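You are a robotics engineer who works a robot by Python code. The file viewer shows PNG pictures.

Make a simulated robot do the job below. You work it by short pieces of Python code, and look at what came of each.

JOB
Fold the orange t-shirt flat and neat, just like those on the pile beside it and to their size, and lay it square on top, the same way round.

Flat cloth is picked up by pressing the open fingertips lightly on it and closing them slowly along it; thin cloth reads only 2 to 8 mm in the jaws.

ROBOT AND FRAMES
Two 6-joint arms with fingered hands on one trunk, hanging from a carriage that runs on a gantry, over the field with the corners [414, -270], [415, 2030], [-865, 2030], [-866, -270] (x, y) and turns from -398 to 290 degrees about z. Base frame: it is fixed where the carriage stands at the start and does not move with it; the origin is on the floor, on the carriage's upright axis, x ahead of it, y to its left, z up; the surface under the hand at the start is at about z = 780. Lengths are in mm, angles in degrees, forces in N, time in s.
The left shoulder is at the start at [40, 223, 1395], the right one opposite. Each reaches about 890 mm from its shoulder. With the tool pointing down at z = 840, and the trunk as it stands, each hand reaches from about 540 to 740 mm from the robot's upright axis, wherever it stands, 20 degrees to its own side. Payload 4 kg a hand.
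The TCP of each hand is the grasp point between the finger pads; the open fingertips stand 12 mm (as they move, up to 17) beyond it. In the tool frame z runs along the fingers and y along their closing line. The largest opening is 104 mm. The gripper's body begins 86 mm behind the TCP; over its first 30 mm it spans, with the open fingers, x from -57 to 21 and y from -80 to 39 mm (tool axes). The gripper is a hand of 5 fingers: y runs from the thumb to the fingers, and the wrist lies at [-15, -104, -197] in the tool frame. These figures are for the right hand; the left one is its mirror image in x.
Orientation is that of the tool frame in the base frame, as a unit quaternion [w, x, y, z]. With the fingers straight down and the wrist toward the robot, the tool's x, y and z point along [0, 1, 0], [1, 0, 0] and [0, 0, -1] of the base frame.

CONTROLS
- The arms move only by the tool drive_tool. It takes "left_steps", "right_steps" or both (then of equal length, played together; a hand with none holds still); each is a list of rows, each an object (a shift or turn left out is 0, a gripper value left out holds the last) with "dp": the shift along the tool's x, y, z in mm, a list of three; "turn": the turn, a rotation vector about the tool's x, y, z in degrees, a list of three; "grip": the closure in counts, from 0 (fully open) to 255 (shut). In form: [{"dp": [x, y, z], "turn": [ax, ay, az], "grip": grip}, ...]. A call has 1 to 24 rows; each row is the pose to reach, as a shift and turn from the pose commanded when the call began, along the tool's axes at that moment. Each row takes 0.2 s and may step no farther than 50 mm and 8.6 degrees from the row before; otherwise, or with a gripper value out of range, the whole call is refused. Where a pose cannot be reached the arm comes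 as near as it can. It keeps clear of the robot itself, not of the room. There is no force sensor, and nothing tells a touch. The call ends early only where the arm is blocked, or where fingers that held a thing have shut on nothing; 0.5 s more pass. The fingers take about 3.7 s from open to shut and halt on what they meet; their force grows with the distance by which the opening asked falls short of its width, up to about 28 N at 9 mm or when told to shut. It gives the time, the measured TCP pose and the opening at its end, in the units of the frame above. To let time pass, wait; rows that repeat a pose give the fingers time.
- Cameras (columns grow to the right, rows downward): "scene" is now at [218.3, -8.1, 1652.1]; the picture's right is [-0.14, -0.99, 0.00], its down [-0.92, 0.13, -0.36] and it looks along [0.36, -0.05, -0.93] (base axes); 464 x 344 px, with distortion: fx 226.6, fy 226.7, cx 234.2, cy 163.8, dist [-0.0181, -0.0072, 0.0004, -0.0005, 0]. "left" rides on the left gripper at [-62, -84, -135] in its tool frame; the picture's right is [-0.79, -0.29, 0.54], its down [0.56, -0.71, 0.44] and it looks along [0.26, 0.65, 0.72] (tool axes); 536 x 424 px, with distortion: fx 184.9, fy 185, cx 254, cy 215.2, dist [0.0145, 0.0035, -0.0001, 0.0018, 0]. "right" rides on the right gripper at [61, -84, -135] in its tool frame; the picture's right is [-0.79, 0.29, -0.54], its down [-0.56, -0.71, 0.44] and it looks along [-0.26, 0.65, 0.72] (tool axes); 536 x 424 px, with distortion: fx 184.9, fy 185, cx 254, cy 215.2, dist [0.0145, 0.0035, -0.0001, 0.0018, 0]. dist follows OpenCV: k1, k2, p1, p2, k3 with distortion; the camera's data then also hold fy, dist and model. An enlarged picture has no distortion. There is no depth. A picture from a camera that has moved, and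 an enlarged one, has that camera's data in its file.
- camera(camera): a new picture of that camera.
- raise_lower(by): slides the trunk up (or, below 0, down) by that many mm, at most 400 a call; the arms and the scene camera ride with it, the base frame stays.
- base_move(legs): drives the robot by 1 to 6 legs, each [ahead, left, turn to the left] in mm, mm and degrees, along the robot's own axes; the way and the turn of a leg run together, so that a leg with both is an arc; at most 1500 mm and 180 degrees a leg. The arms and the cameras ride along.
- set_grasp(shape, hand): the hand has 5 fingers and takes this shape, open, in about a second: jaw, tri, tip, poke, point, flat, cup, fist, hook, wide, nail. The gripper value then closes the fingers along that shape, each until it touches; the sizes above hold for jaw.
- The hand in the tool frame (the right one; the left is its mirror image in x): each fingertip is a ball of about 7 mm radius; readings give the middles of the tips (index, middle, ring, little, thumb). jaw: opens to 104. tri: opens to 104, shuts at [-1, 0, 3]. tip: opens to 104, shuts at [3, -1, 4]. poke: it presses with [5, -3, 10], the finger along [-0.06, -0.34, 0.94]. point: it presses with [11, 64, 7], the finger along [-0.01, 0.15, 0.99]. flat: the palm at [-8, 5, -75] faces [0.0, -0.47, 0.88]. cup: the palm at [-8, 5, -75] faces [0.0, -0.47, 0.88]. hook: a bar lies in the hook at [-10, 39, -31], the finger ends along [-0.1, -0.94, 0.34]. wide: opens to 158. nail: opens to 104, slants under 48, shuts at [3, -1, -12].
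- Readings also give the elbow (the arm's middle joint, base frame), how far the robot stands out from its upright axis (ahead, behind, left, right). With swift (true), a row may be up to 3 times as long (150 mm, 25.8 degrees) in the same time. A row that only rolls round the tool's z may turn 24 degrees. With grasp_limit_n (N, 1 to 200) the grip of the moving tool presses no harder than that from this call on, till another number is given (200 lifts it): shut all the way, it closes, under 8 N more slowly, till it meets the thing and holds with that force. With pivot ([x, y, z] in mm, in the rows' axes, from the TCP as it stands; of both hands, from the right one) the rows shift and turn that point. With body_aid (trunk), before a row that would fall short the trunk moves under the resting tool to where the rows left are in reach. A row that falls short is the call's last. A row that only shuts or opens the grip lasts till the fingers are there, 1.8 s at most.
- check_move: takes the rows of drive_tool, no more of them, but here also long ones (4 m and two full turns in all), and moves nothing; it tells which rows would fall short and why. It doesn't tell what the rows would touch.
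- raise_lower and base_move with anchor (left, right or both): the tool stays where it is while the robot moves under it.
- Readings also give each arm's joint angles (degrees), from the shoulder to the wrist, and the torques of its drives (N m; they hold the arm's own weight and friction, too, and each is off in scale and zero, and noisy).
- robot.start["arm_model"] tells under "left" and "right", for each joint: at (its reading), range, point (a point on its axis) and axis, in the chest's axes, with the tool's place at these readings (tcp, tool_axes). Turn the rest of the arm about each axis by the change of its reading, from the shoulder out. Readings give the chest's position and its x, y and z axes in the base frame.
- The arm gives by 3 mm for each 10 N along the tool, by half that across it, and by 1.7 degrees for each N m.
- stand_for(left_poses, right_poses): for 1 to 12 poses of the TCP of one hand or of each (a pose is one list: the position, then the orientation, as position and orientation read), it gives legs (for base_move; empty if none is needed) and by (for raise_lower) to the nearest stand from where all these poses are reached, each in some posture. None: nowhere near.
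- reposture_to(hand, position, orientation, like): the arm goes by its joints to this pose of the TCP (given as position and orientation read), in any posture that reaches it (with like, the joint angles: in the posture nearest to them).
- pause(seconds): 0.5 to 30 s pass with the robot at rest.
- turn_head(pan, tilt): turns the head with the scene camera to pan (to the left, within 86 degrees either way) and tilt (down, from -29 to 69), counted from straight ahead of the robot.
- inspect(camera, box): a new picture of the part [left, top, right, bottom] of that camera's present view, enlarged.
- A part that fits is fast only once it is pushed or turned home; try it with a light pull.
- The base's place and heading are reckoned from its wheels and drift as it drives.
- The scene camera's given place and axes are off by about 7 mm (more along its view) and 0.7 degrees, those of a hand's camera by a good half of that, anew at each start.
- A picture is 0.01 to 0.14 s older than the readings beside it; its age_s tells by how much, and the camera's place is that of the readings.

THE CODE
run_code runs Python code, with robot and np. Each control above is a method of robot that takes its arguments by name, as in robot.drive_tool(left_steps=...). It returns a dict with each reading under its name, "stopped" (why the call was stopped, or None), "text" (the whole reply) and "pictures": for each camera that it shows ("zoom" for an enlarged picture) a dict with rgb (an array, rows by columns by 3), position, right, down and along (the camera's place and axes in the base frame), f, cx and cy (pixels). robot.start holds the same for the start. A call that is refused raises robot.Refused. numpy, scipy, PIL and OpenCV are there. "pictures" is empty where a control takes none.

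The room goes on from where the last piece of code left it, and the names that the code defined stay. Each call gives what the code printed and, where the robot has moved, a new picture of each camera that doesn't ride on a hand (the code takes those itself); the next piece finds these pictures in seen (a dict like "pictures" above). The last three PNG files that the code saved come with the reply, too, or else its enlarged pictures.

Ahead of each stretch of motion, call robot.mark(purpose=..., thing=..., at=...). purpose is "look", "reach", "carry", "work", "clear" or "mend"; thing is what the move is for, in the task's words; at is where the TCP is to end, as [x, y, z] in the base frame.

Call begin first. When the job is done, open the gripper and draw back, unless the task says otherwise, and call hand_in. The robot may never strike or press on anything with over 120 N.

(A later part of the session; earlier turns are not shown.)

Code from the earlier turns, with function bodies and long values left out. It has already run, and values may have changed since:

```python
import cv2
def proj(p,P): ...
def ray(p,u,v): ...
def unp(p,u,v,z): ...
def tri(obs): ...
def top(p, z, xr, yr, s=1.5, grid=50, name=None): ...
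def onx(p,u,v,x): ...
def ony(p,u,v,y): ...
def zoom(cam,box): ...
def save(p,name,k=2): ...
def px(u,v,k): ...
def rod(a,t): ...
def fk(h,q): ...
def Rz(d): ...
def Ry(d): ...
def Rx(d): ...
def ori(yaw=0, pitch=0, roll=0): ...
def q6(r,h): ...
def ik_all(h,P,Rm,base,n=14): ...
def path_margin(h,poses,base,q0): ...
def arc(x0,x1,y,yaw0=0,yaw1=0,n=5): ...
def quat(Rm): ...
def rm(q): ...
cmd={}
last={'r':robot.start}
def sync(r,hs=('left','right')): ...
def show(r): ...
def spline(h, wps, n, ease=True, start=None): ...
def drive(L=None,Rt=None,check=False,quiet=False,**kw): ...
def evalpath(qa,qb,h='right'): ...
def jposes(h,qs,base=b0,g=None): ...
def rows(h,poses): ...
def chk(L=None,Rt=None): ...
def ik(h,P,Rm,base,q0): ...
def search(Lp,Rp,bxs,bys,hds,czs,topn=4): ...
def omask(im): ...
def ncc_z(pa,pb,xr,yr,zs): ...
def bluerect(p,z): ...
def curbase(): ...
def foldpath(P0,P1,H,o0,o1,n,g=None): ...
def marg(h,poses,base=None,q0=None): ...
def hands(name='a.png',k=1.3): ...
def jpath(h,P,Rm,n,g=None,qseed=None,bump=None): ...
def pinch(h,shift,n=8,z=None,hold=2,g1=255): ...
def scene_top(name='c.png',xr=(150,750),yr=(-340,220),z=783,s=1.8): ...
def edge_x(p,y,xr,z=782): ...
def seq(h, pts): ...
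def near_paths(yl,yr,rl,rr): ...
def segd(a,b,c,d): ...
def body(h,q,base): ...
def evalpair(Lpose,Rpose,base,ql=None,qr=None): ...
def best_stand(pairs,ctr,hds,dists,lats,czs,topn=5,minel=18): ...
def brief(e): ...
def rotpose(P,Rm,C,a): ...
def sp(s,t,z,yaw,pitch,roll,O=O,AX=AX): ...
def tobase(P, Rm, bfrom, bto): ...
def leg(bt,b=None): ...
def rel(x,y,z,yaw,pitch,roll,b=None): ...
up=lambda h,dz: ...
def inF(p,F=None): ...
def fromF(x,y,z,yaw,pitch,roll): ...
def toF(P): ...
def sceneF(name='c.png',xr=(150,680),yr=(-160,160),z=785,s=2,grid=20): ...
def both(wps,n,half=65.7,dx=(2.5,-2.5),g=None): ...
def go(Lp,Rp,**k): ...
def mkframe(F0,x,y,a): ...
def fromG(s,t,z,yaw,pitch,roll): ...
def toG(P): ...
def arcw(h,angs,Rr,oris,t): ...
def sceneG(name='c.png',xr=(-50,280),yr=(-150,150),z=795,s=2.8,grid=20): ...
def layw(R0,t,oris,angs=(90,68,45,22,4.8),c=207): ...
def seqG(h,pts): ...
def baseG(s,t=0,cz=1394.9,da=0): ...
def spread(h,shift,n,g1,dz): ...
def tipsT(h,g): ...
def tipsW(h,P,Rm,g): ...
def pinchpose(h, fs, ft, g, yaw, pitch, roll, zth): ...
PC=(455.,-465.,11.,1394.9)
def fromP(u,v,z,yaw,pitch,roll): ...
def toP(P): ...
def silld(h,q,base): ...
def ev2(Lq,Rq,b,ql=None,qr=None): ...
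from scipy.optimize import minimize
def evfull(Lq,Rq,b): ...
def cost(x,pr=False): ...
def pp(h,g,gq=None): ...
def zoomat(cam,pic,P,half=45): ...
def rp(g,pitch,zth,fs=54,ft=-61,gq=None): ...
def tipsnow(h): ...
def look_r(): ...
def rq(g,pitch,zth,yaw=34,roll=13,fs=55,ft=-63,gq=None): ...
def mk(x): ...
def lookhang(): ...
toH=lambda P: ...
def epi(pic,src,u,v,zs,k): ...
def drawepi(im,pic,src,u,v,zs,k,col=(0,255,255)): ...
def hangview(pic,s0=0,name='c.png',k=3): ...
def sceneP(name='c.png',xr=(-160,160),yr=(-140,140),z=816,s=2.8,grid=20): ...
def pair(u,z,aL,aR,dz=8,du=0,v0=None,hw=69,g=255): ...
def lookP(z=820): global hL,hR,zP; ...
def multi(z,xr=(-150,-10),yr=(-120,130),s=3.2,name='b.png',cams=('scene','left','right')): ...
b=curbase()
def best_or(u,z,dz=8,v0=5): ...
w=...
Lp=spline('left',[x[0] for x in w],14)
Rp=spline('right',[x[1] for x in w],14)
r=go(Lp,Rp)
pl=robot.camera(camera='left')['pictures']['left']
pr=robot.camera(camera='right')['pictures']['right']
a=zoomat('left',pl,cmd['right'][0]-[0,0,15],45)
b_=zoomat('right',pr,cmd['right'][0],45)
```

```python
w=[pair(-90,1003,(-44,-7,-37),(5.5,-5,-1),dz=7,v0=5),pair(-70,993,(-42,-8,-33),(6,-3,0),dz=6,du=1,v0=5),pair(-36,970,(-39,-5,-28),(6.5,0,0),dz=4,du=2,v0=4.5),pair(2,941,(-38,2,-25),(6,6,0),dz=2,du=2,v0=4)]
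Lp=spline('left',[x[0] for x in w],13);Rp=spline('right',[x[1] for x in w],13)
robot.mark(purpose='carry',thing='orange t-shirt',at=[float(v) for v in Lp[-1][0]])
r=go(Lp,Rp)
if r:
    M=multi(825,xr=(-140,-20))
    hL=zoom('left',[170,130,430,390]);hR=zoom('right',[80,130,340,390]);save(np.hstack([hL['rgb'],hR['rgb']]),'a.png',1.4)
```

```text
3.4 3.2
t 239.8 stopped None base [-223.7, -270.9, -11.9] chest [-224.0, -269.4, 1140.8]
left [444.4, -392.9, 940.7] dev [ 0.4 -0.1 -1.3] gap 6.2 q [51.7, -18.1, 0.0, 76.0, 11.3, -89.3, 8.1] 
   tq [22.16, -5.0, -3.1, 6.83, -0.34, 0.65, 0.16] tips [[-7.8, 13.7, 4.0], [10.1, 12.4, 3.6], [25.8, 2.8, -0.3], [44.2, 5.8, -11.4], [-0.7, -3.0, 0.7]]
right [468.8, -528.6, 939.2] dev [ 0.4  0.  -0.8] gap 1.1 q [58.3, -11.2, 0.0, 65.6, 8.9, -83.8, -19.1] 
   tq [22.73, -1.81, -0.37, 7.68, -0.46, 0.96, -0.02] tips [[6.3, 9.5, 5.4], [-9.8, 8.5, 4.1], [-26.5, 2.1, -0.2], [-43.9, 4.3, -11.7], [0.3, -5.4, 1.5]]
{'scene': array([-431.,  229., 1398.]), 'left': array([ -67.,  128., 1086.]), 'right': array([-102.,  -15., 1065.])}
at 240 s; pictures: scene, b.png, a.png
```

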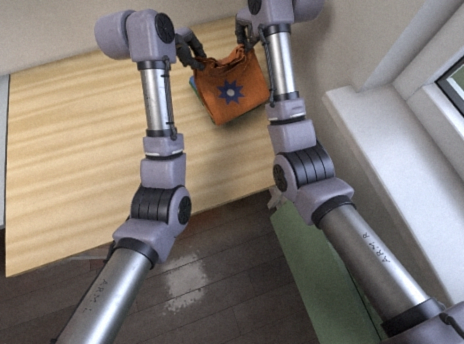

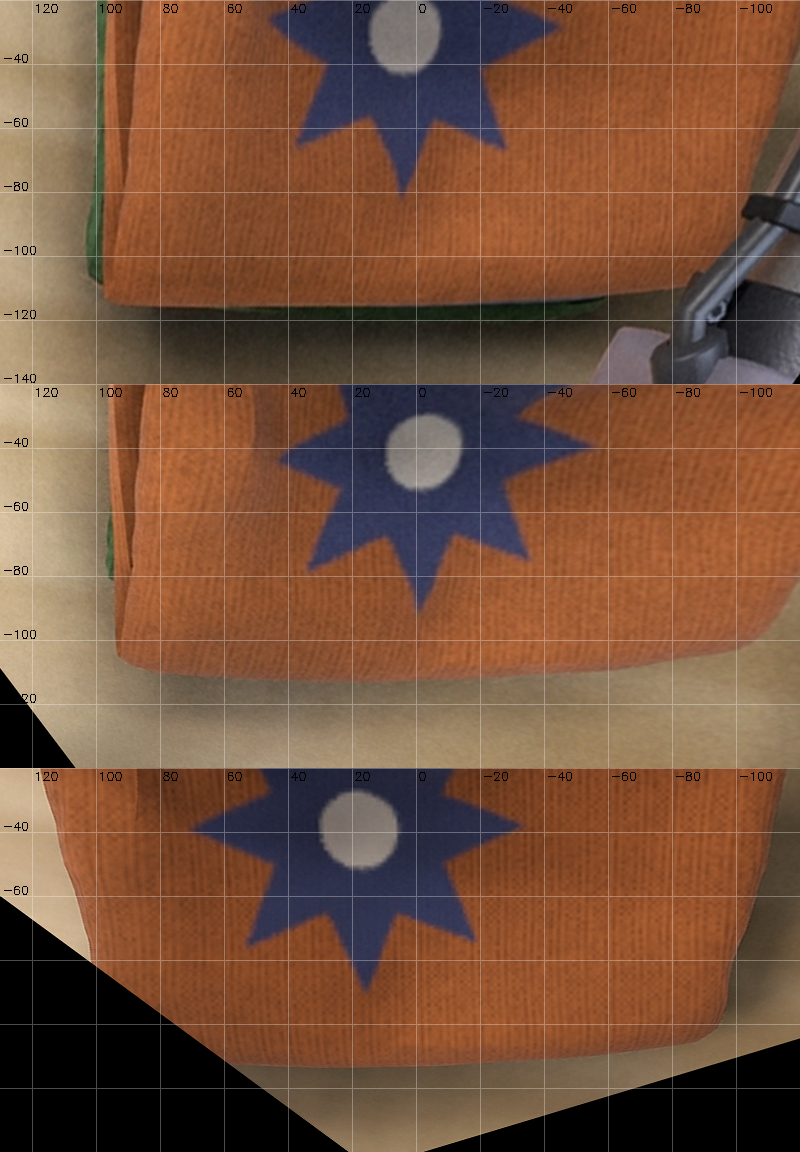

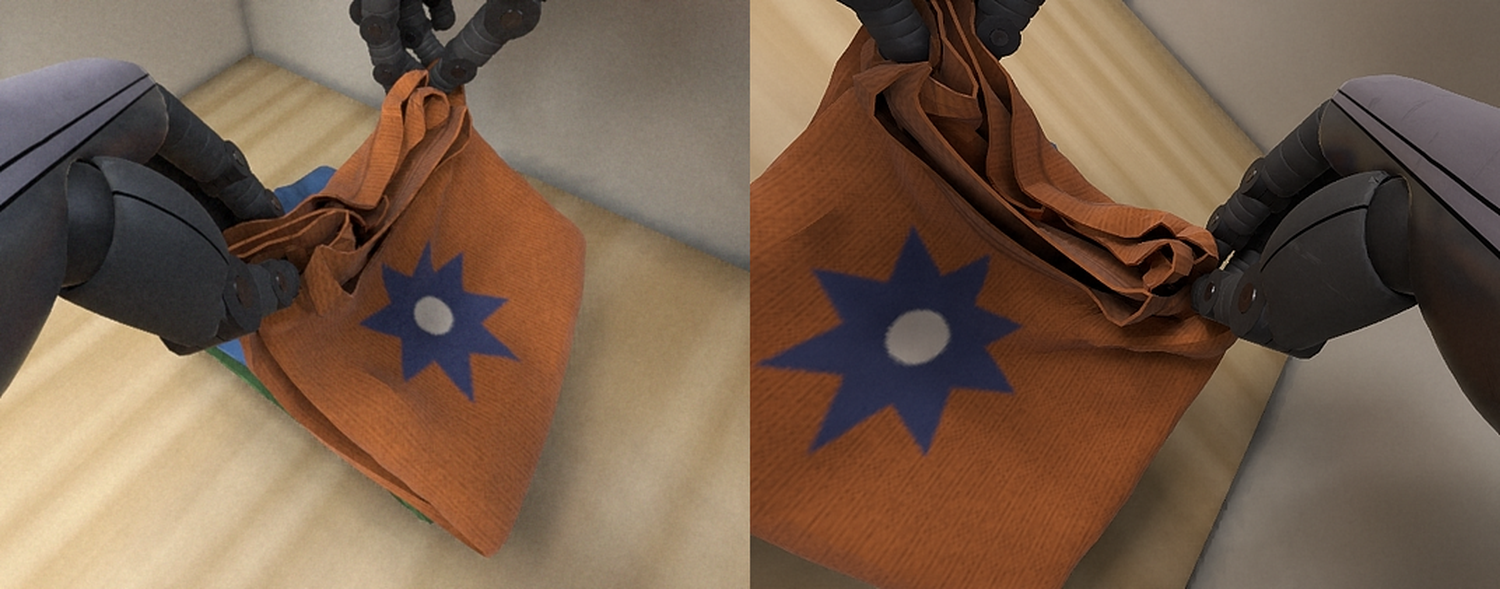

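```python
w=[pair(12,933,(-38,3,-24),(6,7,0),dz=2,du=4,v0=4),pair(37,895,(-36,6,-22),(6,10,0),dz=1,du=6,v0=3.5),pair(50,862,(-34,8,-19),(6,12,0),dz=0,du=7,v0=3),pair(53,840,(-33,10,-17),(6,13,0),dz=0,du=7,v0=3)]
Lp=spline('left',[x[0] for x in w],12);Rp=spline('right',[x[1] for x in w],12)
robot.mark(purpose='carry',thing='orange t-shirt',at=[float(v) for v in Lp[-1][0]])
r=go(Lp,Rp)
if r:
    M=multi(830,xr=(-130,130),yr=(-120,130),s=2.4)
    hL=zoom('left',[170,130,430,390]);hR=zoom('right',[80,130,340,390]);save(np.hstack([hL['rgb'],hR['rgb']]),'a.png',1.4)
    for h in cmd: print(h,[toP(w_).round(0).tolist() for w_ in tipsnow(h)])
```

```text
4.3 11.7
t 243.0 stopped None base [-223.7, -270.9, -11.9] chest [-223.8, -269.5, 1140.9]
left [497.4, -383.8, 839.7] dev [ 0.7 -0.3 -0.3] gap 6.2 q [46.0, -18.1, 0.0, 63.9, 0.8, -63.5, 5.0] 
   tq [21.07, -5.37, -3.01, 7.21, -0.64, 0.52, 0.17] tips [[-7.8, 13.7, 4.0], [10.6, 11.2, 5.8], [25.8, 2.8, -0.3], [44.2, 5.8, -11.4], [-0.7, -3.0, 0.7]]
right [516.6, -520.9, 839.6] dev [ 0.4 -0.6 -0.4] gap 1.1 q [56.6, -10.4, 0.0, 47.6, 13.3, -58.2, -24.7] 
   tq [22.39, -1.34, -0.31, 7.72, -0.57, 0.81, -0.01] tips [[6.3, 9.5, 5.4], [-9.8, 8.5, 4.1], [-26.5, 2.1, -0.2], [-43.9, 4.3, -11.7], [0.3, -5.4, 1.5]]
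{'scene': array([-431.,  229., 1399.]), 'left': array([-45., 109., 971.]), 'right': array([-68., -17., 953.])}
left [[65.0, 57.0, 840.0], [72.0, 73.0, 833.0], [73.0, 91.0, 833.0], [85.0, 108.0, 839.0], [54.0, 72.0, 839.0]]
right [[60.0, -59.0, 836.0], [60.0, -75.0, 838.0], [54.0, -93.0, 840.0], [56.0, -110.0, 852.0], [45.0, -67.0, 837.0]]
at 245 s; pictures: scene, b.png, a.png
```

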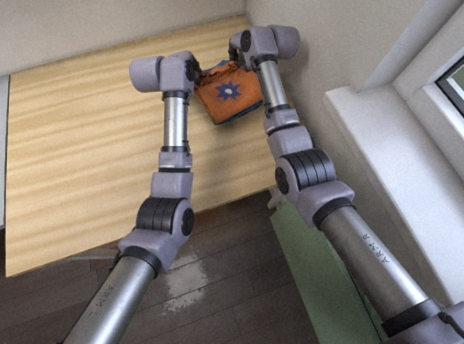

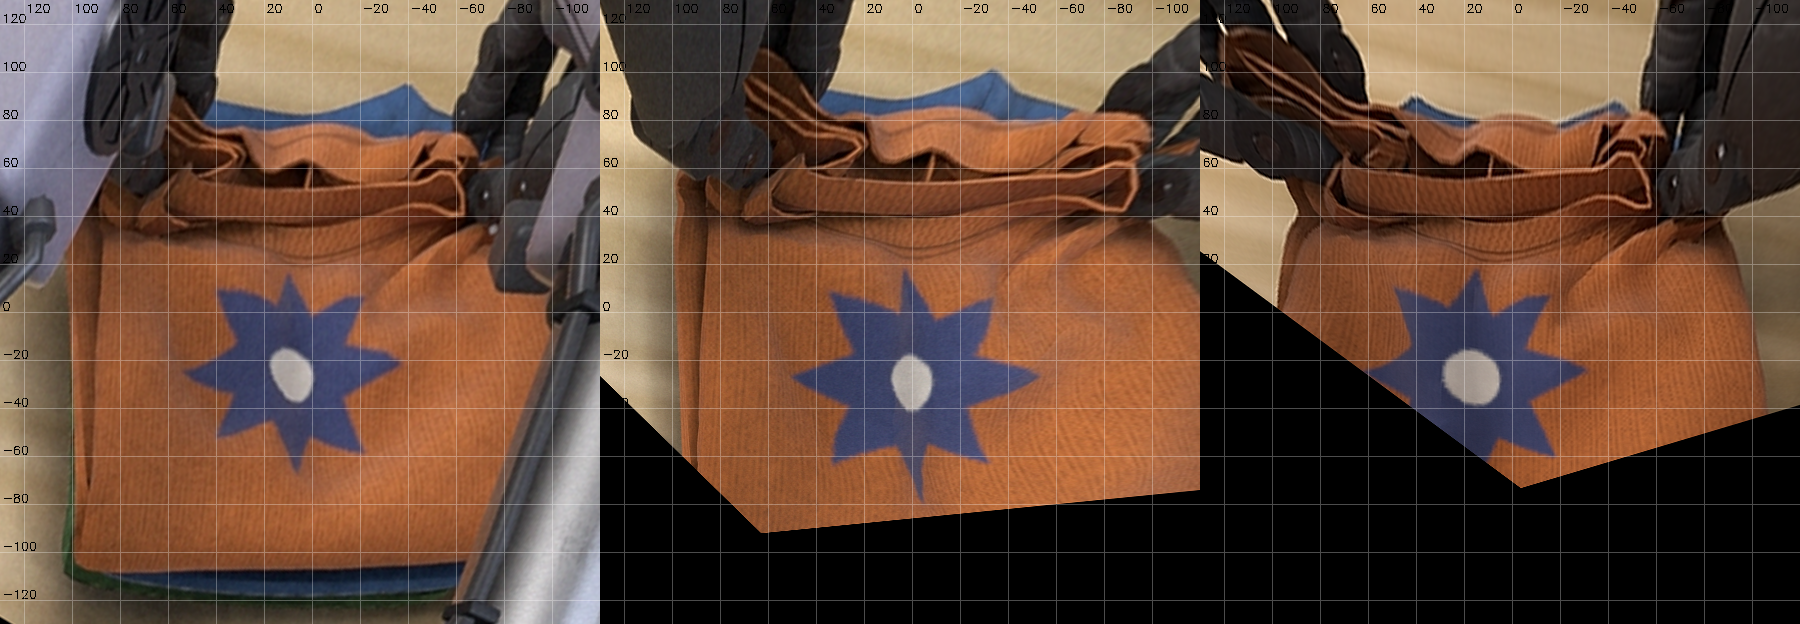

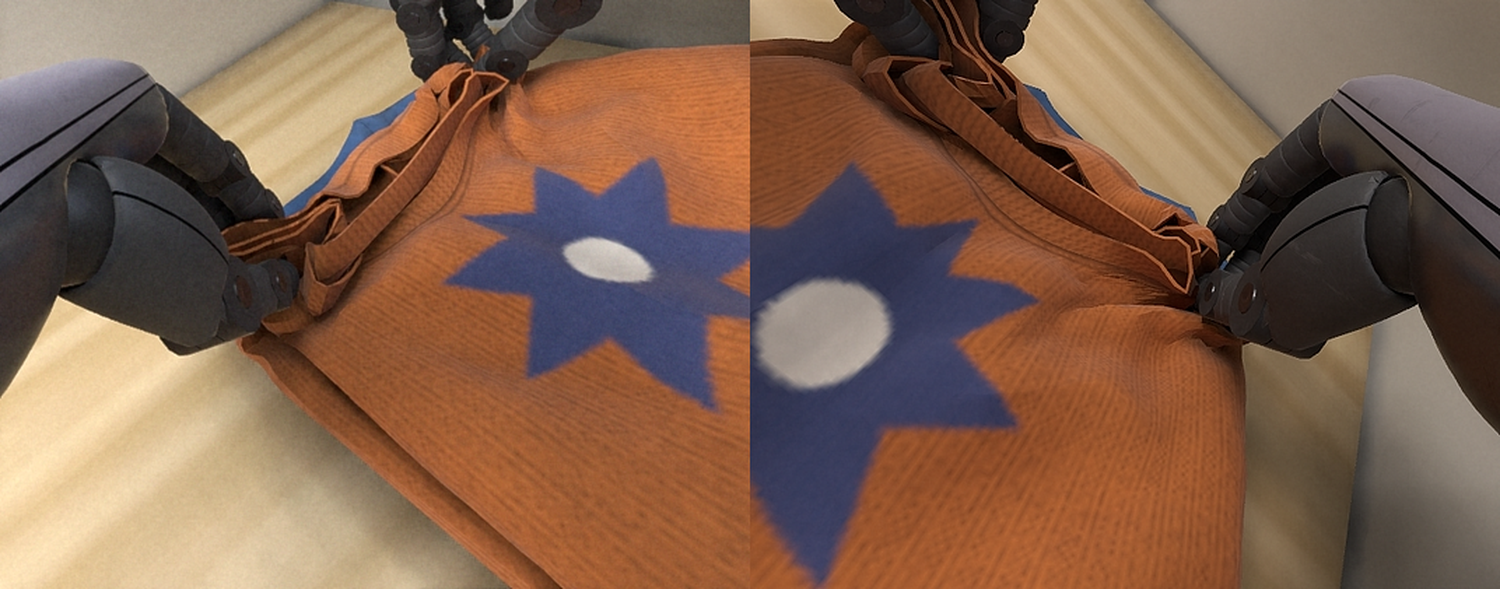

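```python
def thumbpose(h,u,v,z,g,yaw,pitch,roll):
    _,Rm=fromP(0,0,0,yaw,pitch,roll);T=tipsT(h,g)@Rm.T
    return (fromP(u,v,z,0,0,0)[0]-T[4],Rm,g)
def tpath(h,a,b,n,hold=0):
    a=np.array(a,float);b=np.array(b,float);out=[thumbpose(h,*(a+(b-a)*(i/n))) for i in range(1,n+1)]
    return out+[out[-1]]*hold
st={}
for h,o in(('left',(-33,10,-17)),('right',(6,13,0))):
    t=toP(tipsW(h,*cmd[h],245)[4]);st[h]=np.r_[t,245,o];print(h,st[h])
eL=np.r_[st['left'][:3]+[5,1,1],160,-26,17,-16];eR=np.r_[st['right'][:3]+[5,0,1],160,4,21,0]
Lp=tpath('left',st['left'],eL,7,1);Rp=tpath('right',st['right'],eR,7,1)
for h,p in(('left',Lp),('right',Rp)): print([toP(w_).round(0).tolist() for w_ in tipsW(h,*p[-1])])
print(brief(ev2(Lp[-1][:2],Rp[-1][:2],curbase(),q6(last['r'],'left'),q6(last['r'],'right'))))
robot.mark(purpose='clear',thing='orange t-shirt',at=[float(v) for v in Lp[-1][0]])
r=go(Lp,Rp)
def look2(z=830,xr=(-130,150)):
    global M,hL,hR
    M=multi(z,xr=xr,yr=(-120,130),s=2.4)
    hL=zoom('left',[170,130,430,390]);hR=zoom('right',[80,130,340,390]);save(np.hstack([hL['rgb'],hR['rgb']]),'a.png',1.4)
    for h in cmd: print(h,[toP(w_).round(0).tolist() for w_ in tipsnow(h)])
if r: st={'left':eL,'right':eR};look2()
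```

```text
left [ 47.9  76.  835.5 245.  -33.   10.  -17. ]
right [ 40.4 -67.  834.8 245.    6.   13.    0. ]
[[98.0, 51.0, 852.0], [105.0, 66.0, 848.0], [113.0, 83.0, 847.0], [120.0, 106.0, 853.0], [53.0, 77.0, 836.0]]
[[96.0, -55.0, 854.0], [97.0, -73.0, 854.0], [97.0, -91.0, 858.0], [94.0, -112.0, 870.0], [45.0, -67.0, 836.0]]
{'ml': 1.1, 'mr': 12.3, 'ql': array([ 44., -20.,  63., -10., -53.,  14.]), 'qr': array([ 55., -11.,  49.,  16., -50., -25.]), 'gap': 66, 'wall': 36, 'shelf': 275, 'sill': 51}
1.1 12.3
t 248.4 stopped None base [-223.7, -270.9, -11.9] chest [-223.9, -269.5, 1140.8]
left [517.9, -382.1, 846.5] dev [ 0.5  1.  -0.7] gap 38.1 q [44.1, -20.1, 0.0, 63.2, -9.7, -53.4, 13.4] 
   tq [21.85, -5.32, -2.84, 7.77, -0.72, 0.75, 0.13] tips [[-7.2, 25.6, 3.9], [9.5, 26.1, 4.2], [27.9, 26.5, -0.8], [49.4, 27.3, -11.8], [0.9, -27.2, 3.0]]
right [536.4, -515.3, 848.0] dev [ 0.5  0.3 -0.7] gap 37.6 q [54.8, -10.7, 0.0, 48.9, 16.0, -49.6, -25.5] 
   tq [22.69, -1.32, -0.22, 8.46, -0.55, 0.95, 0.02] tips [[8.4, 25.9, 4.2], [-10.5, 26.0, 3.8], [-28.1, 26.1, 0.3], [-49.6, 27.1, -12.4], [0.3, -27.6, 3.2]]
{'scene': array([-431.,  229., 1398.]), 'left': array([-43.,  95., 964.]), 'right': array([-61., -13., 944.])}
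left [[98.0, 53.0, 852.0], [106.0, 67.0, 847.0], [113.0, 85.0, 847.0], [121.0, 107.0, 851.0], [54.0, 79.0, 836.0]]
right [[95.0, -55.0, 854.0], [97.0, -74.0, 854.0], [97.0, -91.0, 857.0], [95.0, -113.0, 869.0], [46.0, -66.0, 835.0]]
at 249 s; pictures: scene, b.png, a.png
```

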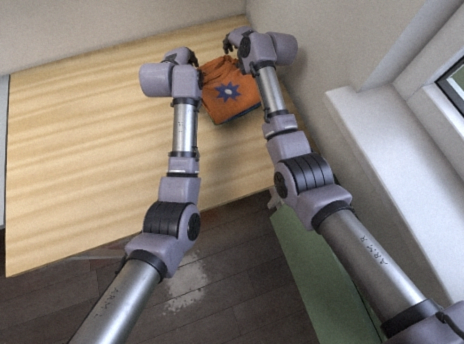

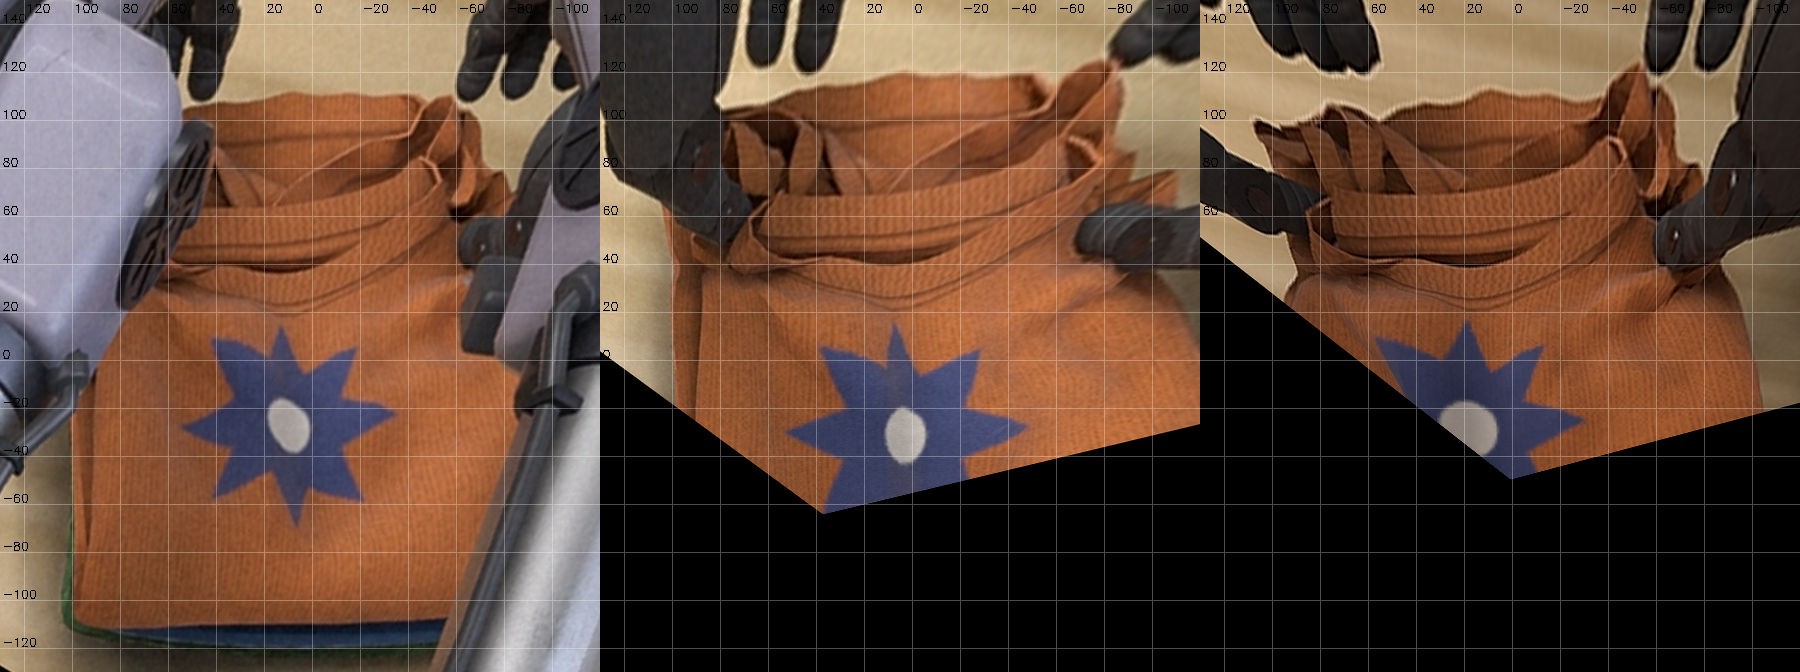

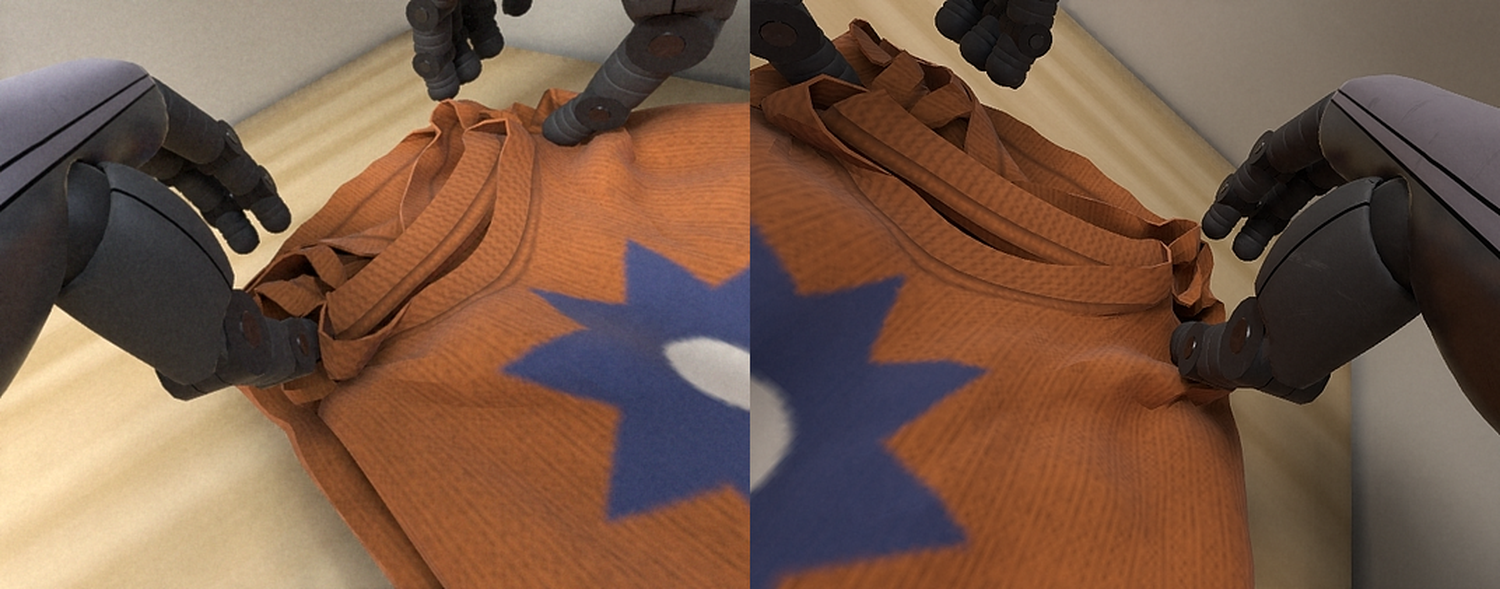

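```python
def sweep3d(pa,pb,xr,yr,zs,s=3,win=17):
    best=None;C=[]
    for z_ in zs:
        A=cv2.cvtColor(top(pa,z_,xr,yr,s,grid=0),cv2.COLOR_RGB2GRAY).astype('f4');B=cv2.cvtColor(top(pb,z_,xr,yr,s,grid=0),cv2.COLOR_RGB2GRAY).astype('f4')
        ok=cv2.erode(((A>0)&(B>0)).astype('u1'),np.ones((5,5),'u1'))
        A=np.log(A+8);B=np.log(B+8);A-=cv2.GaussianBlur(A,(0,0),4);B-=cv2.GaussianBlur(B,(0,0),4)
        f=lambda X:cv2.GaussianBlur(X,(0,0),win/3.5)
        C.append(np.where(ok,f(A*B)/np.sqrt(f(A*A)*f(B*B)+1e-7),-1))
    C=np.array(C);k=C.argmax(0);return np.array(zs)[k],C.max(0)
def height(xr=(0,135),yr=(-100,110),zs=np.arange(808,864,1.),name='c.png',s=4,cams=('left','right')):
    ps={}
    for cam in cams:
        p=inF(robot.camera(camera=cam)['pictures'][cam],PC)
        uv,d=proj(p,[[x,y,z_] for x in xr for y in yr for z_ in(zs[0]+15,zs[-1]-15)]);W,Hh=p['rgb'].shape[1],p['rgb'].shape[0]
        lo=np.clip(uv.min(0),0,[W-20,Hh-20]);hi=np.clip(uv.max(0),20,[W,Hh])
        ps[cam]=inF(zoom(cam,[int(lo[0]),int(lo[1]),int(hi[0]),int(hi[1])]),PC)
    pa,pb=ps[cams[0]],ps[cams[1]]
    Z,Q=sweep3d(pa,pb,xr,yr,zs,s,win=21)
    col=cv2.applyColorMap(((Z-zs[0])/(zs[-1]-zs[0])*255).astype('u1'),cv2.COLORMAP_TURBO)[...,::-1].copy();col[Q<0.45]=40
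    X=xr[1]-np.arange(Z.shape[0])/s;Y=yr[1]-np.arange(Z.shape[1])/s;XX,YY=np.meshgrid(X,Y,indexing='ij')
    Zf=cv2.medianBlur(np.where(Q<0.45,np.nan,Z).astype('f4'),5);Zf=np.where(np.isnan(Zf),833,Zf)
    uv,_=proj(pb,np.stack([XX,YY,Zf],-1));ortho=cv2.remap(np.ascontiguousarray(pb['rgb']),uv[...,0].astype('f4'),uv[...,1].astype('f4'),cv2.INTER_CUBIC)
    for im in(col,ortho):
        for x in range(int(np.ceil(xr[0]/20)*20),xr[1],20):
            r_=int((xr[1]-x)*s);im[r_:r_+1]=im[r_:r_+1]//2+120;cv2.putText(im,str(x),(2,r_-2),0,0.4,(255,255,255),1)
        for y in range(int(np.ceil(yr[0]/20)*20),yr[1],20):
            c=int((yr[1]-y)*s);im[:,c:c+1]=im[:,c:c+1]//2+120;cv2.putText(im,str(y),(c+2,12),0,0.4,(255,255,255),1)
    for x in range(xr[0]+5,xr[1],10):
        for y in range(yr[0]+5,yr[1],10):
            i,j=int((xr[1]-x)*s),int((yr[1]-y)*s)
            if Q[i,j]>0.5: cv2.putText(col,str(int(Z[i,j]-800)),(j-8,i+4),0,0.38,(0,0,0),1)
    save(np.hstack([col,ortho]),name,1);return Z,Q,ps
Z,Q,ps=height()
pl=robot.camera(camera='left')['pictures']['left'];pr=robot.camera(camera='right')['pictures']['right']
cl=fromP(70,65,838,0,0,0)[0];cr=fromP(75,-60,838,0,0,0)[0]
save(np.hstack([zoomat('left',pl,cl,55)['rgb'],zoomat('right',pr,cl,45)['rgb']]),'a.png',1.6)
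save(np.hstack([zoomat('left',pl,cr,45)['rgb'],zoomat('right',pr,cr,55)['rgb']]),'b.png',1.6)
```

```text
at 249 s; pictures: c.png, a.png, b.png
```

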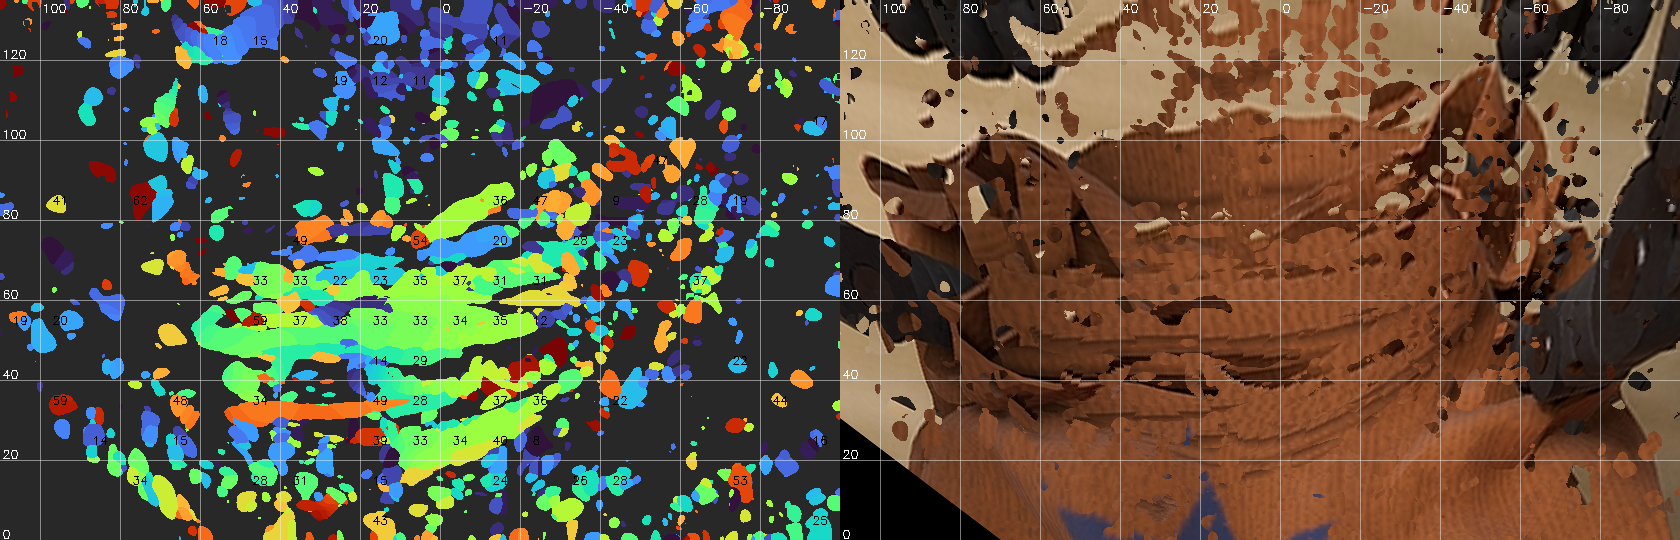

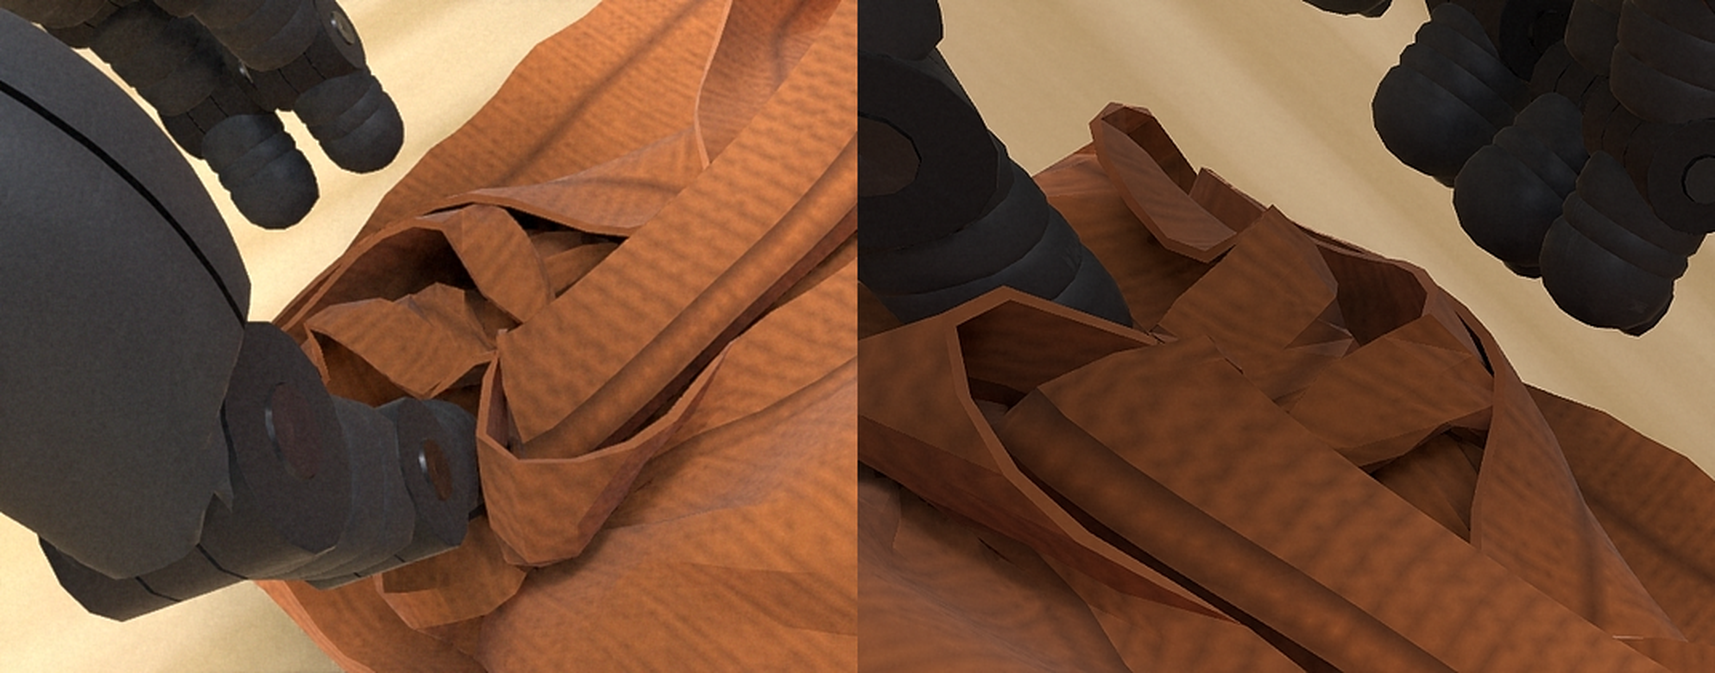

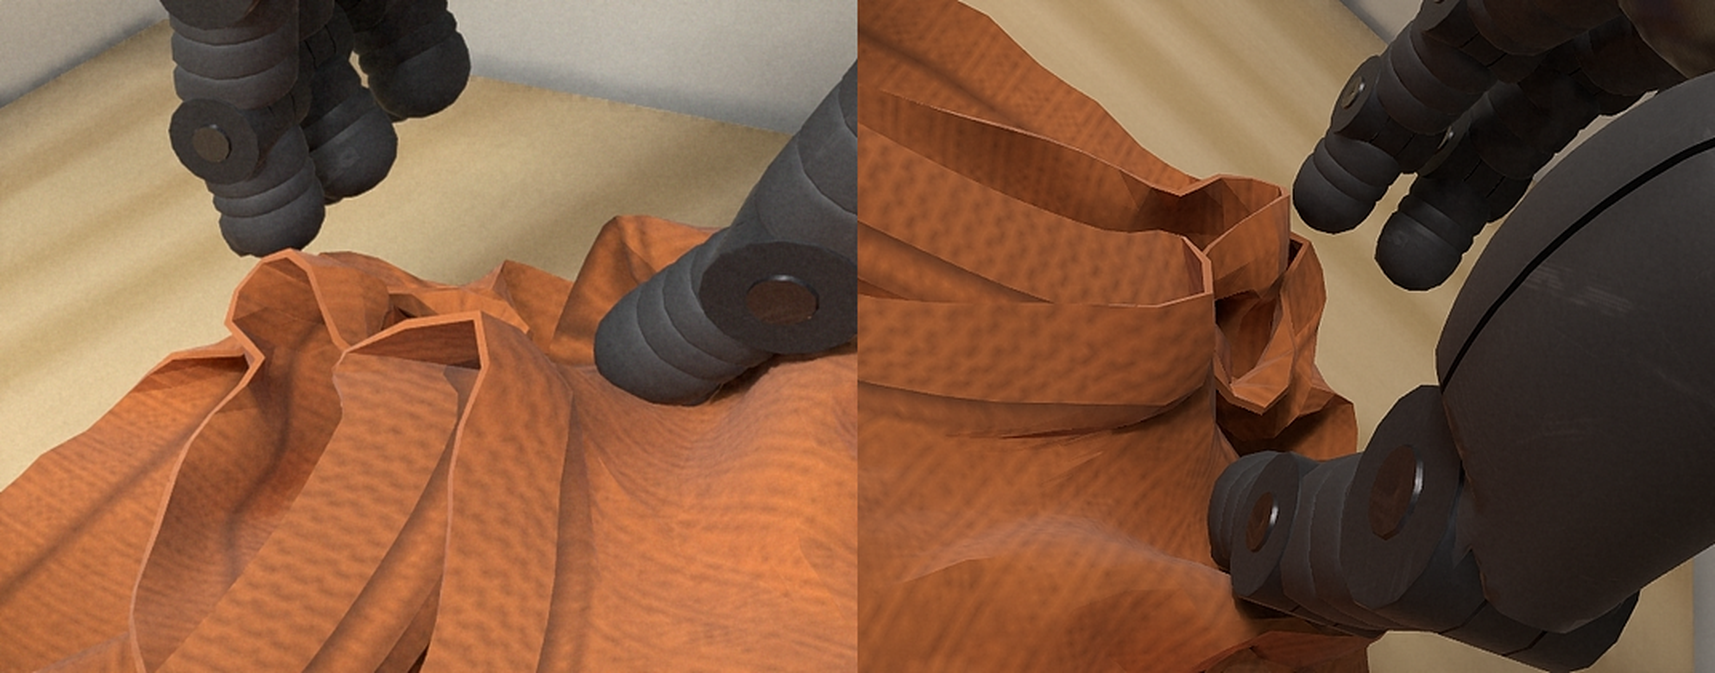

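```python
aL=zoomat('left',pl,cl,55);aR=zoomat('right',pr,cl,45);bL=zoomat('left',pl,cr,45);bR=zoomat('right',pr,cr,55)
W1=aL['rgb'].shape[1]*1.6;print(W1,bL['rgb'].shape[1]*1.6)
def T2(A,B,l,r_,nm='',k=1.6):
    X,e=tri([(A,*px(*l,k)),(B,*px(r_[0]-A['rgb'].shape[1]*k,r_[1],k))]);print(nm,toP(X).round(0),round(e[0],1));return X
for nm,l,r_ in(('front band corner',(478,433),(958,327)),('band2',(487,372),(1003,287)),('band3',(497,458),(1000,450)),('back collar end',(500,330),(1210,338)),('crumple peak',(435,285),(1272,205)),('hem band a',(440,222),(1430,312)),('hem band b',(485,205),(1492,378)),('tube',(305,325),(1200,262)),('tube2',(305,325),(1200,170)),('arc',(400,218),(1425,272)),('hem flap fold',(705,165),(1685,638)),('band c',(550,315),(1290,410))):
    T2(aL,aR,l,r_,nm)
for nm,l,r_ in(('R collar tip',(480,315),(1210,292)),('R collar2',(400,325),(1208,262)),('R collar3',(342,352),(1185,235)),('hem loop',(297,252),(1285,192)),('hem loop2',(230,322),(1215,180)),('hem loop3',(258,358),(1185,195)),('bundle',(525,332),(1262,410)),('sh',(505,262),(1355,405))):
    T2(bL,bR,l,r_,nm)
ps_=robot.camera(camera='scene')['pictures']['scene'];save(zoomat('scene',ps_,fromP(75,0,830,0,0,0)[0],26),'c.png',2.2)
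```

```text
857.6 857.6
front band corner [ 44.  72. 844.] 3.2
band2 [ 43.  68. 853.] 3.8
band3 [ 49.  70. 830.] 3.7
back collar end [ 54.  60. 848.] 1.3
crumple peak [ 59.  64. 858.] 0.1
hem band a [ 74.  54. 850.] 1.4
hem band b [ 74.  47. 847.] 1.1
tube [ 80.  78. 839.] 5.8
tube2 [ 74.  79. 849.] 2.5
arc [ 78.  58. 852.] 1.8
hem flap fold [ 64.  15. 839.] 1.5
band c [ 54.  53. 845.] 0.3
R collar tip [ 53. -40. 857.] 2.0
R collar2 [ 64. -40. 853.] 2.3
R collar3 [ 70. -36. 850.] 2.2
hem loop [ 84. -46. 857.] 2.3
hem loop2 [ 90. -37. 848.] 3.0
hem loop3 [ 83. -34. 847.] 2.3
bundle [ 60. -59. 841.] 2.5
sh [ 72. -74. 841.] 2.5
at 249 s; pictures: c.png
```

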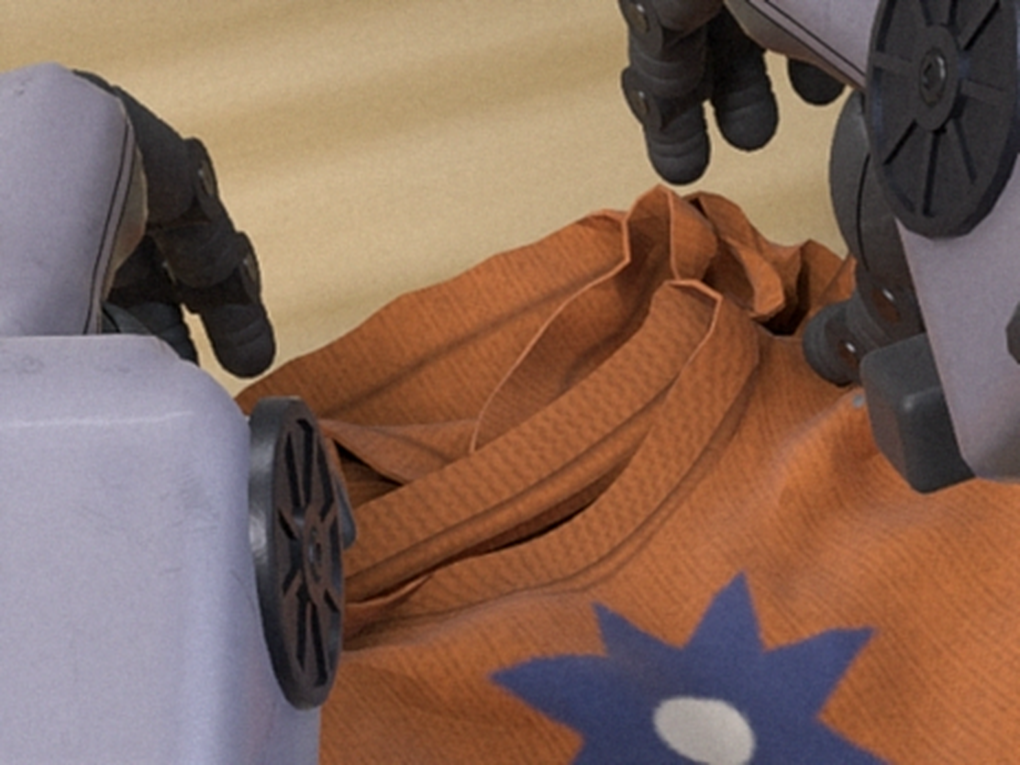

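```python
b=curbase()
def best2(uL,vL,uR,vR,z,idl,b,x0=None):
    idl=np.array(idl,float)
    def P(a): return fromP(uL,vL,z,*a[:3]),fromP(uR,vR,z,*a[3:])
    def f(a):
        e=evfull(*P(a),b);h_=lambda v:max(0,v)**2
        return (e['el']**2+e['er']**2)*3+20*h_(2.5-e['ml'])+20*h_(2.5-e['mr'])+h_(40-e['gap'])+2*h_(24-e['wall'])+h_(30-e['sill'])+2*h_(20-e['qr'][2])+0.02*np.sum((a-idl)**2)
    x0=idl if x0 is None else np.array(x0,float)
    res=minimize(f,x0,method='Nelder-Mead',options=dict(maxfev=400,xatol=.3,fatol=.05,initial_simplex=x0+np.vstack([np.zeros(6),-6*np.eye(6)])))
    a=res.x;e=evfull(*P(a),b)
    print((uL,uR,z),a.round(),round(res.fun,1),{k:np.round(v,1 if np.ndim(v)==0 else 0).tolist() for k,v in e.items()});return a
for bb in(b,(b[0]+30,b[1],b[2],b[3])):
    print(bb)
    best2(70,82,62,-76,836,(-10,5,-8,0,5,0),bb);best2(120,82,120,-76,845,(-10,10,-8,0,10,0),bb,(-15,10,-8,0,30,0));best2(140,82,140,-76,840,(-10,15,-8,0,15,0),bb,(-15,15,-8,0,38,0))
for bb in(b,(b[0],b[1],b[2],1300),(b[0]-60,b[1],b[2],b[3])):
    print(bb)
    best2(-62,68,-62,-62,834,(-10,10,-5,0,10,0),bb,(-40,5,-25,0,10,0));best2(-92,68,-92,-62,834,(-10,10,-5,0,10,0),bb,(-40,5,-25,0,10,0))
```

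```text
(-223.9, -269.5, -11.87626440375961, 1140.8)
(70, 62, 836) [-12.   0. -12.   1.   6.   1.] 1.0 {'el': 0.0, 'er': 0.0, 'ml': 2.5, 'mr': 12.5, 'gap': 47.1, 'wall': 37.8, 'sill': 51.6, 'ql': [52.0, -21.0, 51.0, -18.0, -66.0, 28.0], 'qr': [71.0, -11.0, 20.0, 10.0, -50.0, -19.0]}
(120, 120, 845) [-12.  10. -11.  -1.  30.  -2.] 8.5 {'el': 0.0, 'er': 0.0, 'ml': 4.4, 'mr': 12.2, 'gap': 40.0, 'wall': 48.4, 'sill': 48.0, 'ql': [56.0, -19.0, 41.0, -24.0, -52.0, 34.0], 'qr': [67.0, -11.0, 20.0, 23.0, -23.0, -32.0]}
(140, 140, 840) [-10.  15.  -8. -12.  47.  -4.] 24.2 {'el': 0.0, 'er': 0.2, 'ml': 4.7, 'mr': 13.8, 'gap': 50.7, 'wall': 87.0, 'sill': 37.2, 'ql': [58.0, -18.0, 32.0, -35.0, -44.0, 43.0], 'qr': [64.0, -9.0, 20.0, 87.0, -2.0, -95.0]}
(-193.9, -269.5, -11.87626440375961, 1140.8)
(70, 62, 836) [-16.  -3. -16.   0.   5.  -0.] 3.1 {'el': 0.0, 'er': 0.0, 'ml': 2.5, 'mr': 11.2, 'gap': 54.3, 'wall': 44.6, 'sill': 54.8, 'ql': [48.0, -21.0, 61.0, -12.0, -73.0, 22.0], 'qr': [58.0, -12.0, 46.0, 4.0, -64.0, -16.0]}
(120, 120, 845) [-12.   8. -11.   1.  15.  -1.] 0.9 {'el': 0.0, 'er': 0.0, 'ml': 2.5, 'mr': 11.7, 'gap': 40.2, 'wall': 48.1, 'sill': 54.8, 'ql': [51.0, -21.0, 52.0, -24.0, -60.0, 29.0], 'qr': [70.0, -11.0, 20.0, 12.0, -40.0, -21.0]}
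(140, 140, 840) [-12.  14. -11.  -0.  25.  -0.] 2.1 {'el': 0.0, 'er': 0.0, 'ml': 3.0, 'mr': 11.8, 'gap': 40.0, 'wall': 50.2, 'sill': 51.0, 'ql': [50.0, -20.0, 49.0, -29.0, -51.0, 34.0], 'qr': [68.0, -11.0, 20.0, 18.0, -29.0, -25.0]}
(-223.9, -269.5, -11.87626440375961, 1140.8)
(-62, -62, 834) [-29. -21. -27.  -3.   4.  -3.] 37.0 {'el': 0.0, 'er': 0.0, 'ml': 2.4, 'mr': 4.5, 'gap': 58.8, 'wall': 52.2, 'sill': 30.0, 'ql': [48.0, -21.0, 66.0, 10.0, -95.0, 14.0], 'qr': [39.0, -15.0, 81.0, -4.0, -80.0, -17.0]}
(-92, -92, 834) [-53.  -6. -35.   1.  -6.   3.] 65.4 {'el': 0.0, 'er': 0.0, 'ml': 2.4, 'mr': 9.7, 'gap': 68.4, 'wall': 24.2, 'sill': 29.8, 'ql': [41.0, -18.0, 76.0, 27.0, -96.0, -2.0], 'qr': [42.0, -11.0, 80.0, 4.0, -93.0, -16.0]}
(-223.9, -269.5, -11.87626440375961, 1300)
(-62, -62, 834) [-24. -24. -18.  -2.   2.  -0.] 31.1 {'el': 0.0, 'er': 0.0, 'ml': 2.5, 'mr': 6.2, 'gap': 40.0, 'wall': 41.1, 'sill': 30.0, 'ql': [47.0, -20.0, 38.0, 0.0, -69.0, 15.0], 'qr': [34.0, -11.0, 61.0, 2.0, -58.0, -18.0]}
(-92, -92, 834) [-32. -24. -27.  -8.  -4.  -4.] 48.3 {'el': 0.0, 'er': 0.0, 'ml': 2.5, 'mr': 2.5, 'gap': 40.2, 'wall': 60.3, 'sill': 33.9, 'ql': [44.0, -19.0, 45.0, 12.0, -75.0, 4.0], 'qr': [32.0, -13.0, 65.0, -9.0, -64.0, -11.0]}
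(-283.9, -269.5, -11.87626440375961, 1140.8)
(-62, -62, 834) [-25.  -8. -24.  -1.   3.  -2.] 19.4 {'el': 0.0, 'er': 0.0, 'ml': 2.4, 'mr': 10.7, 'gap': 52.5, 'wall': 43.4, 'sill': 29.9, 'ql': [48.0, -21.0, 64.0, 2.0, -79.0, 16.0], 'qr': [51.0, -12.0, 59.0, 1.0, -72.0, -16.0]}
(-92, -92, 834) [-27. -14. -27.  -1.  -4.  -4.] 31.2 {'el': 0.0, 'er': 0.0, 'ml': 2.4, 'mr': 9.8, 'gap': 47.9, 'wall': 49.6, 'sill': 30.4, 'ql': [48.0, -21.0, 65.0, 7.0, -86.0, 15.0], 'qr': [50.0, -13.0, 62.0, -4.0, -81.0, -16.0]}
at 249 s; pictures: none, as the robot has not moved
```

```python
eL=np.array([92,83,834,160,-20,18,-14.]);eR=np.array([80,-75,834,160,0,28,-2.])
Lp=tpath('left',st['left'],eL,7,0);Rp=tpath('right',st['right'],eR,7,0)
print(brief(ev2(Lp[-1][:2],Rp[-1][:2],curbase(),q6(last['r'],'left'),q6(last['r'],'right'))))
robot.mark(purpose='work',thing='orange t-shirt',at=[float(v) for v in Lp[-1][0]])
r=go(Lp,Rp)
if r: st={'left':eL,'right':eR};look2(830,(-110,170))
```

```text
{'ml': 4.7, 'mr': 11.8, 'ql': array([ 49., -18.,  52., -18., -46.,  23.]), 'qr': array([ 59., -11.,  38.,  15., -34., -26.]), 'gap': 58, 'wall': 46, 'shelf': 287, 'sill': 52}
1.7 11.8
t 250.5 stopped None base [-223.7, -270.9, -11.9] chest [-223.8, -269.5, 1140.8]
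left [555.2, -366.2, 844.6] dev [ 0.6  1.1 -0.7] gap 38.3 q [49.4, -18.1, 0.0, 51.5, -17.0, -46.3, 22.8] 
   tq [22.32, -5.58, -3.04, 7.86, -1.04, 0.88, 0.18] tips [[-7.2, 25.6, 3.9], [9.5, 26.1, 4.2], [27.9, 26.5, -0.8], [49.4, 27.3, -11.8], [-0.4, -28.1, 3.4]]
right [570.4, -519.0, 849.5] dev [ 0.5 -0.7 -0.2] gap 37.8 q [58.7, -11.2, 0.0, 37.5, 15.5, -33.8, -25.7] 
   tq [23.26, -1.78, -0.23, 8.93, -0.61, 1.11, 0.01] tips [[8.4, 25.9, 4.2], [-10.5, 26.0, 3.8], [-28.1, 26.1, 0.3], [-49.6, 27.1, -12.4], [0.3, -27.6, 3.2]]
{'scene': array([-431.,  229., 1399.]), 'left': array([ -9.,  87., 959.]), 'right': array([-35., -10., 927.])}
left [[139.0, 63.0, 850.0], [145.0, 78.0, 846.0], [151.0, 97.0, 847.0], [156.0, 119.0, 852.0], [92.0, 84.0, 833.0]]
right [[128.0, -66.0, 858.0], [128.0, -85.0, 859.0], [126.0, -103.0, 863.0], [121.0, -124.0, 875.0], [80.0, -75.0, 834.0]]
at 253 s; pictures: scene, b.png, a.png
```

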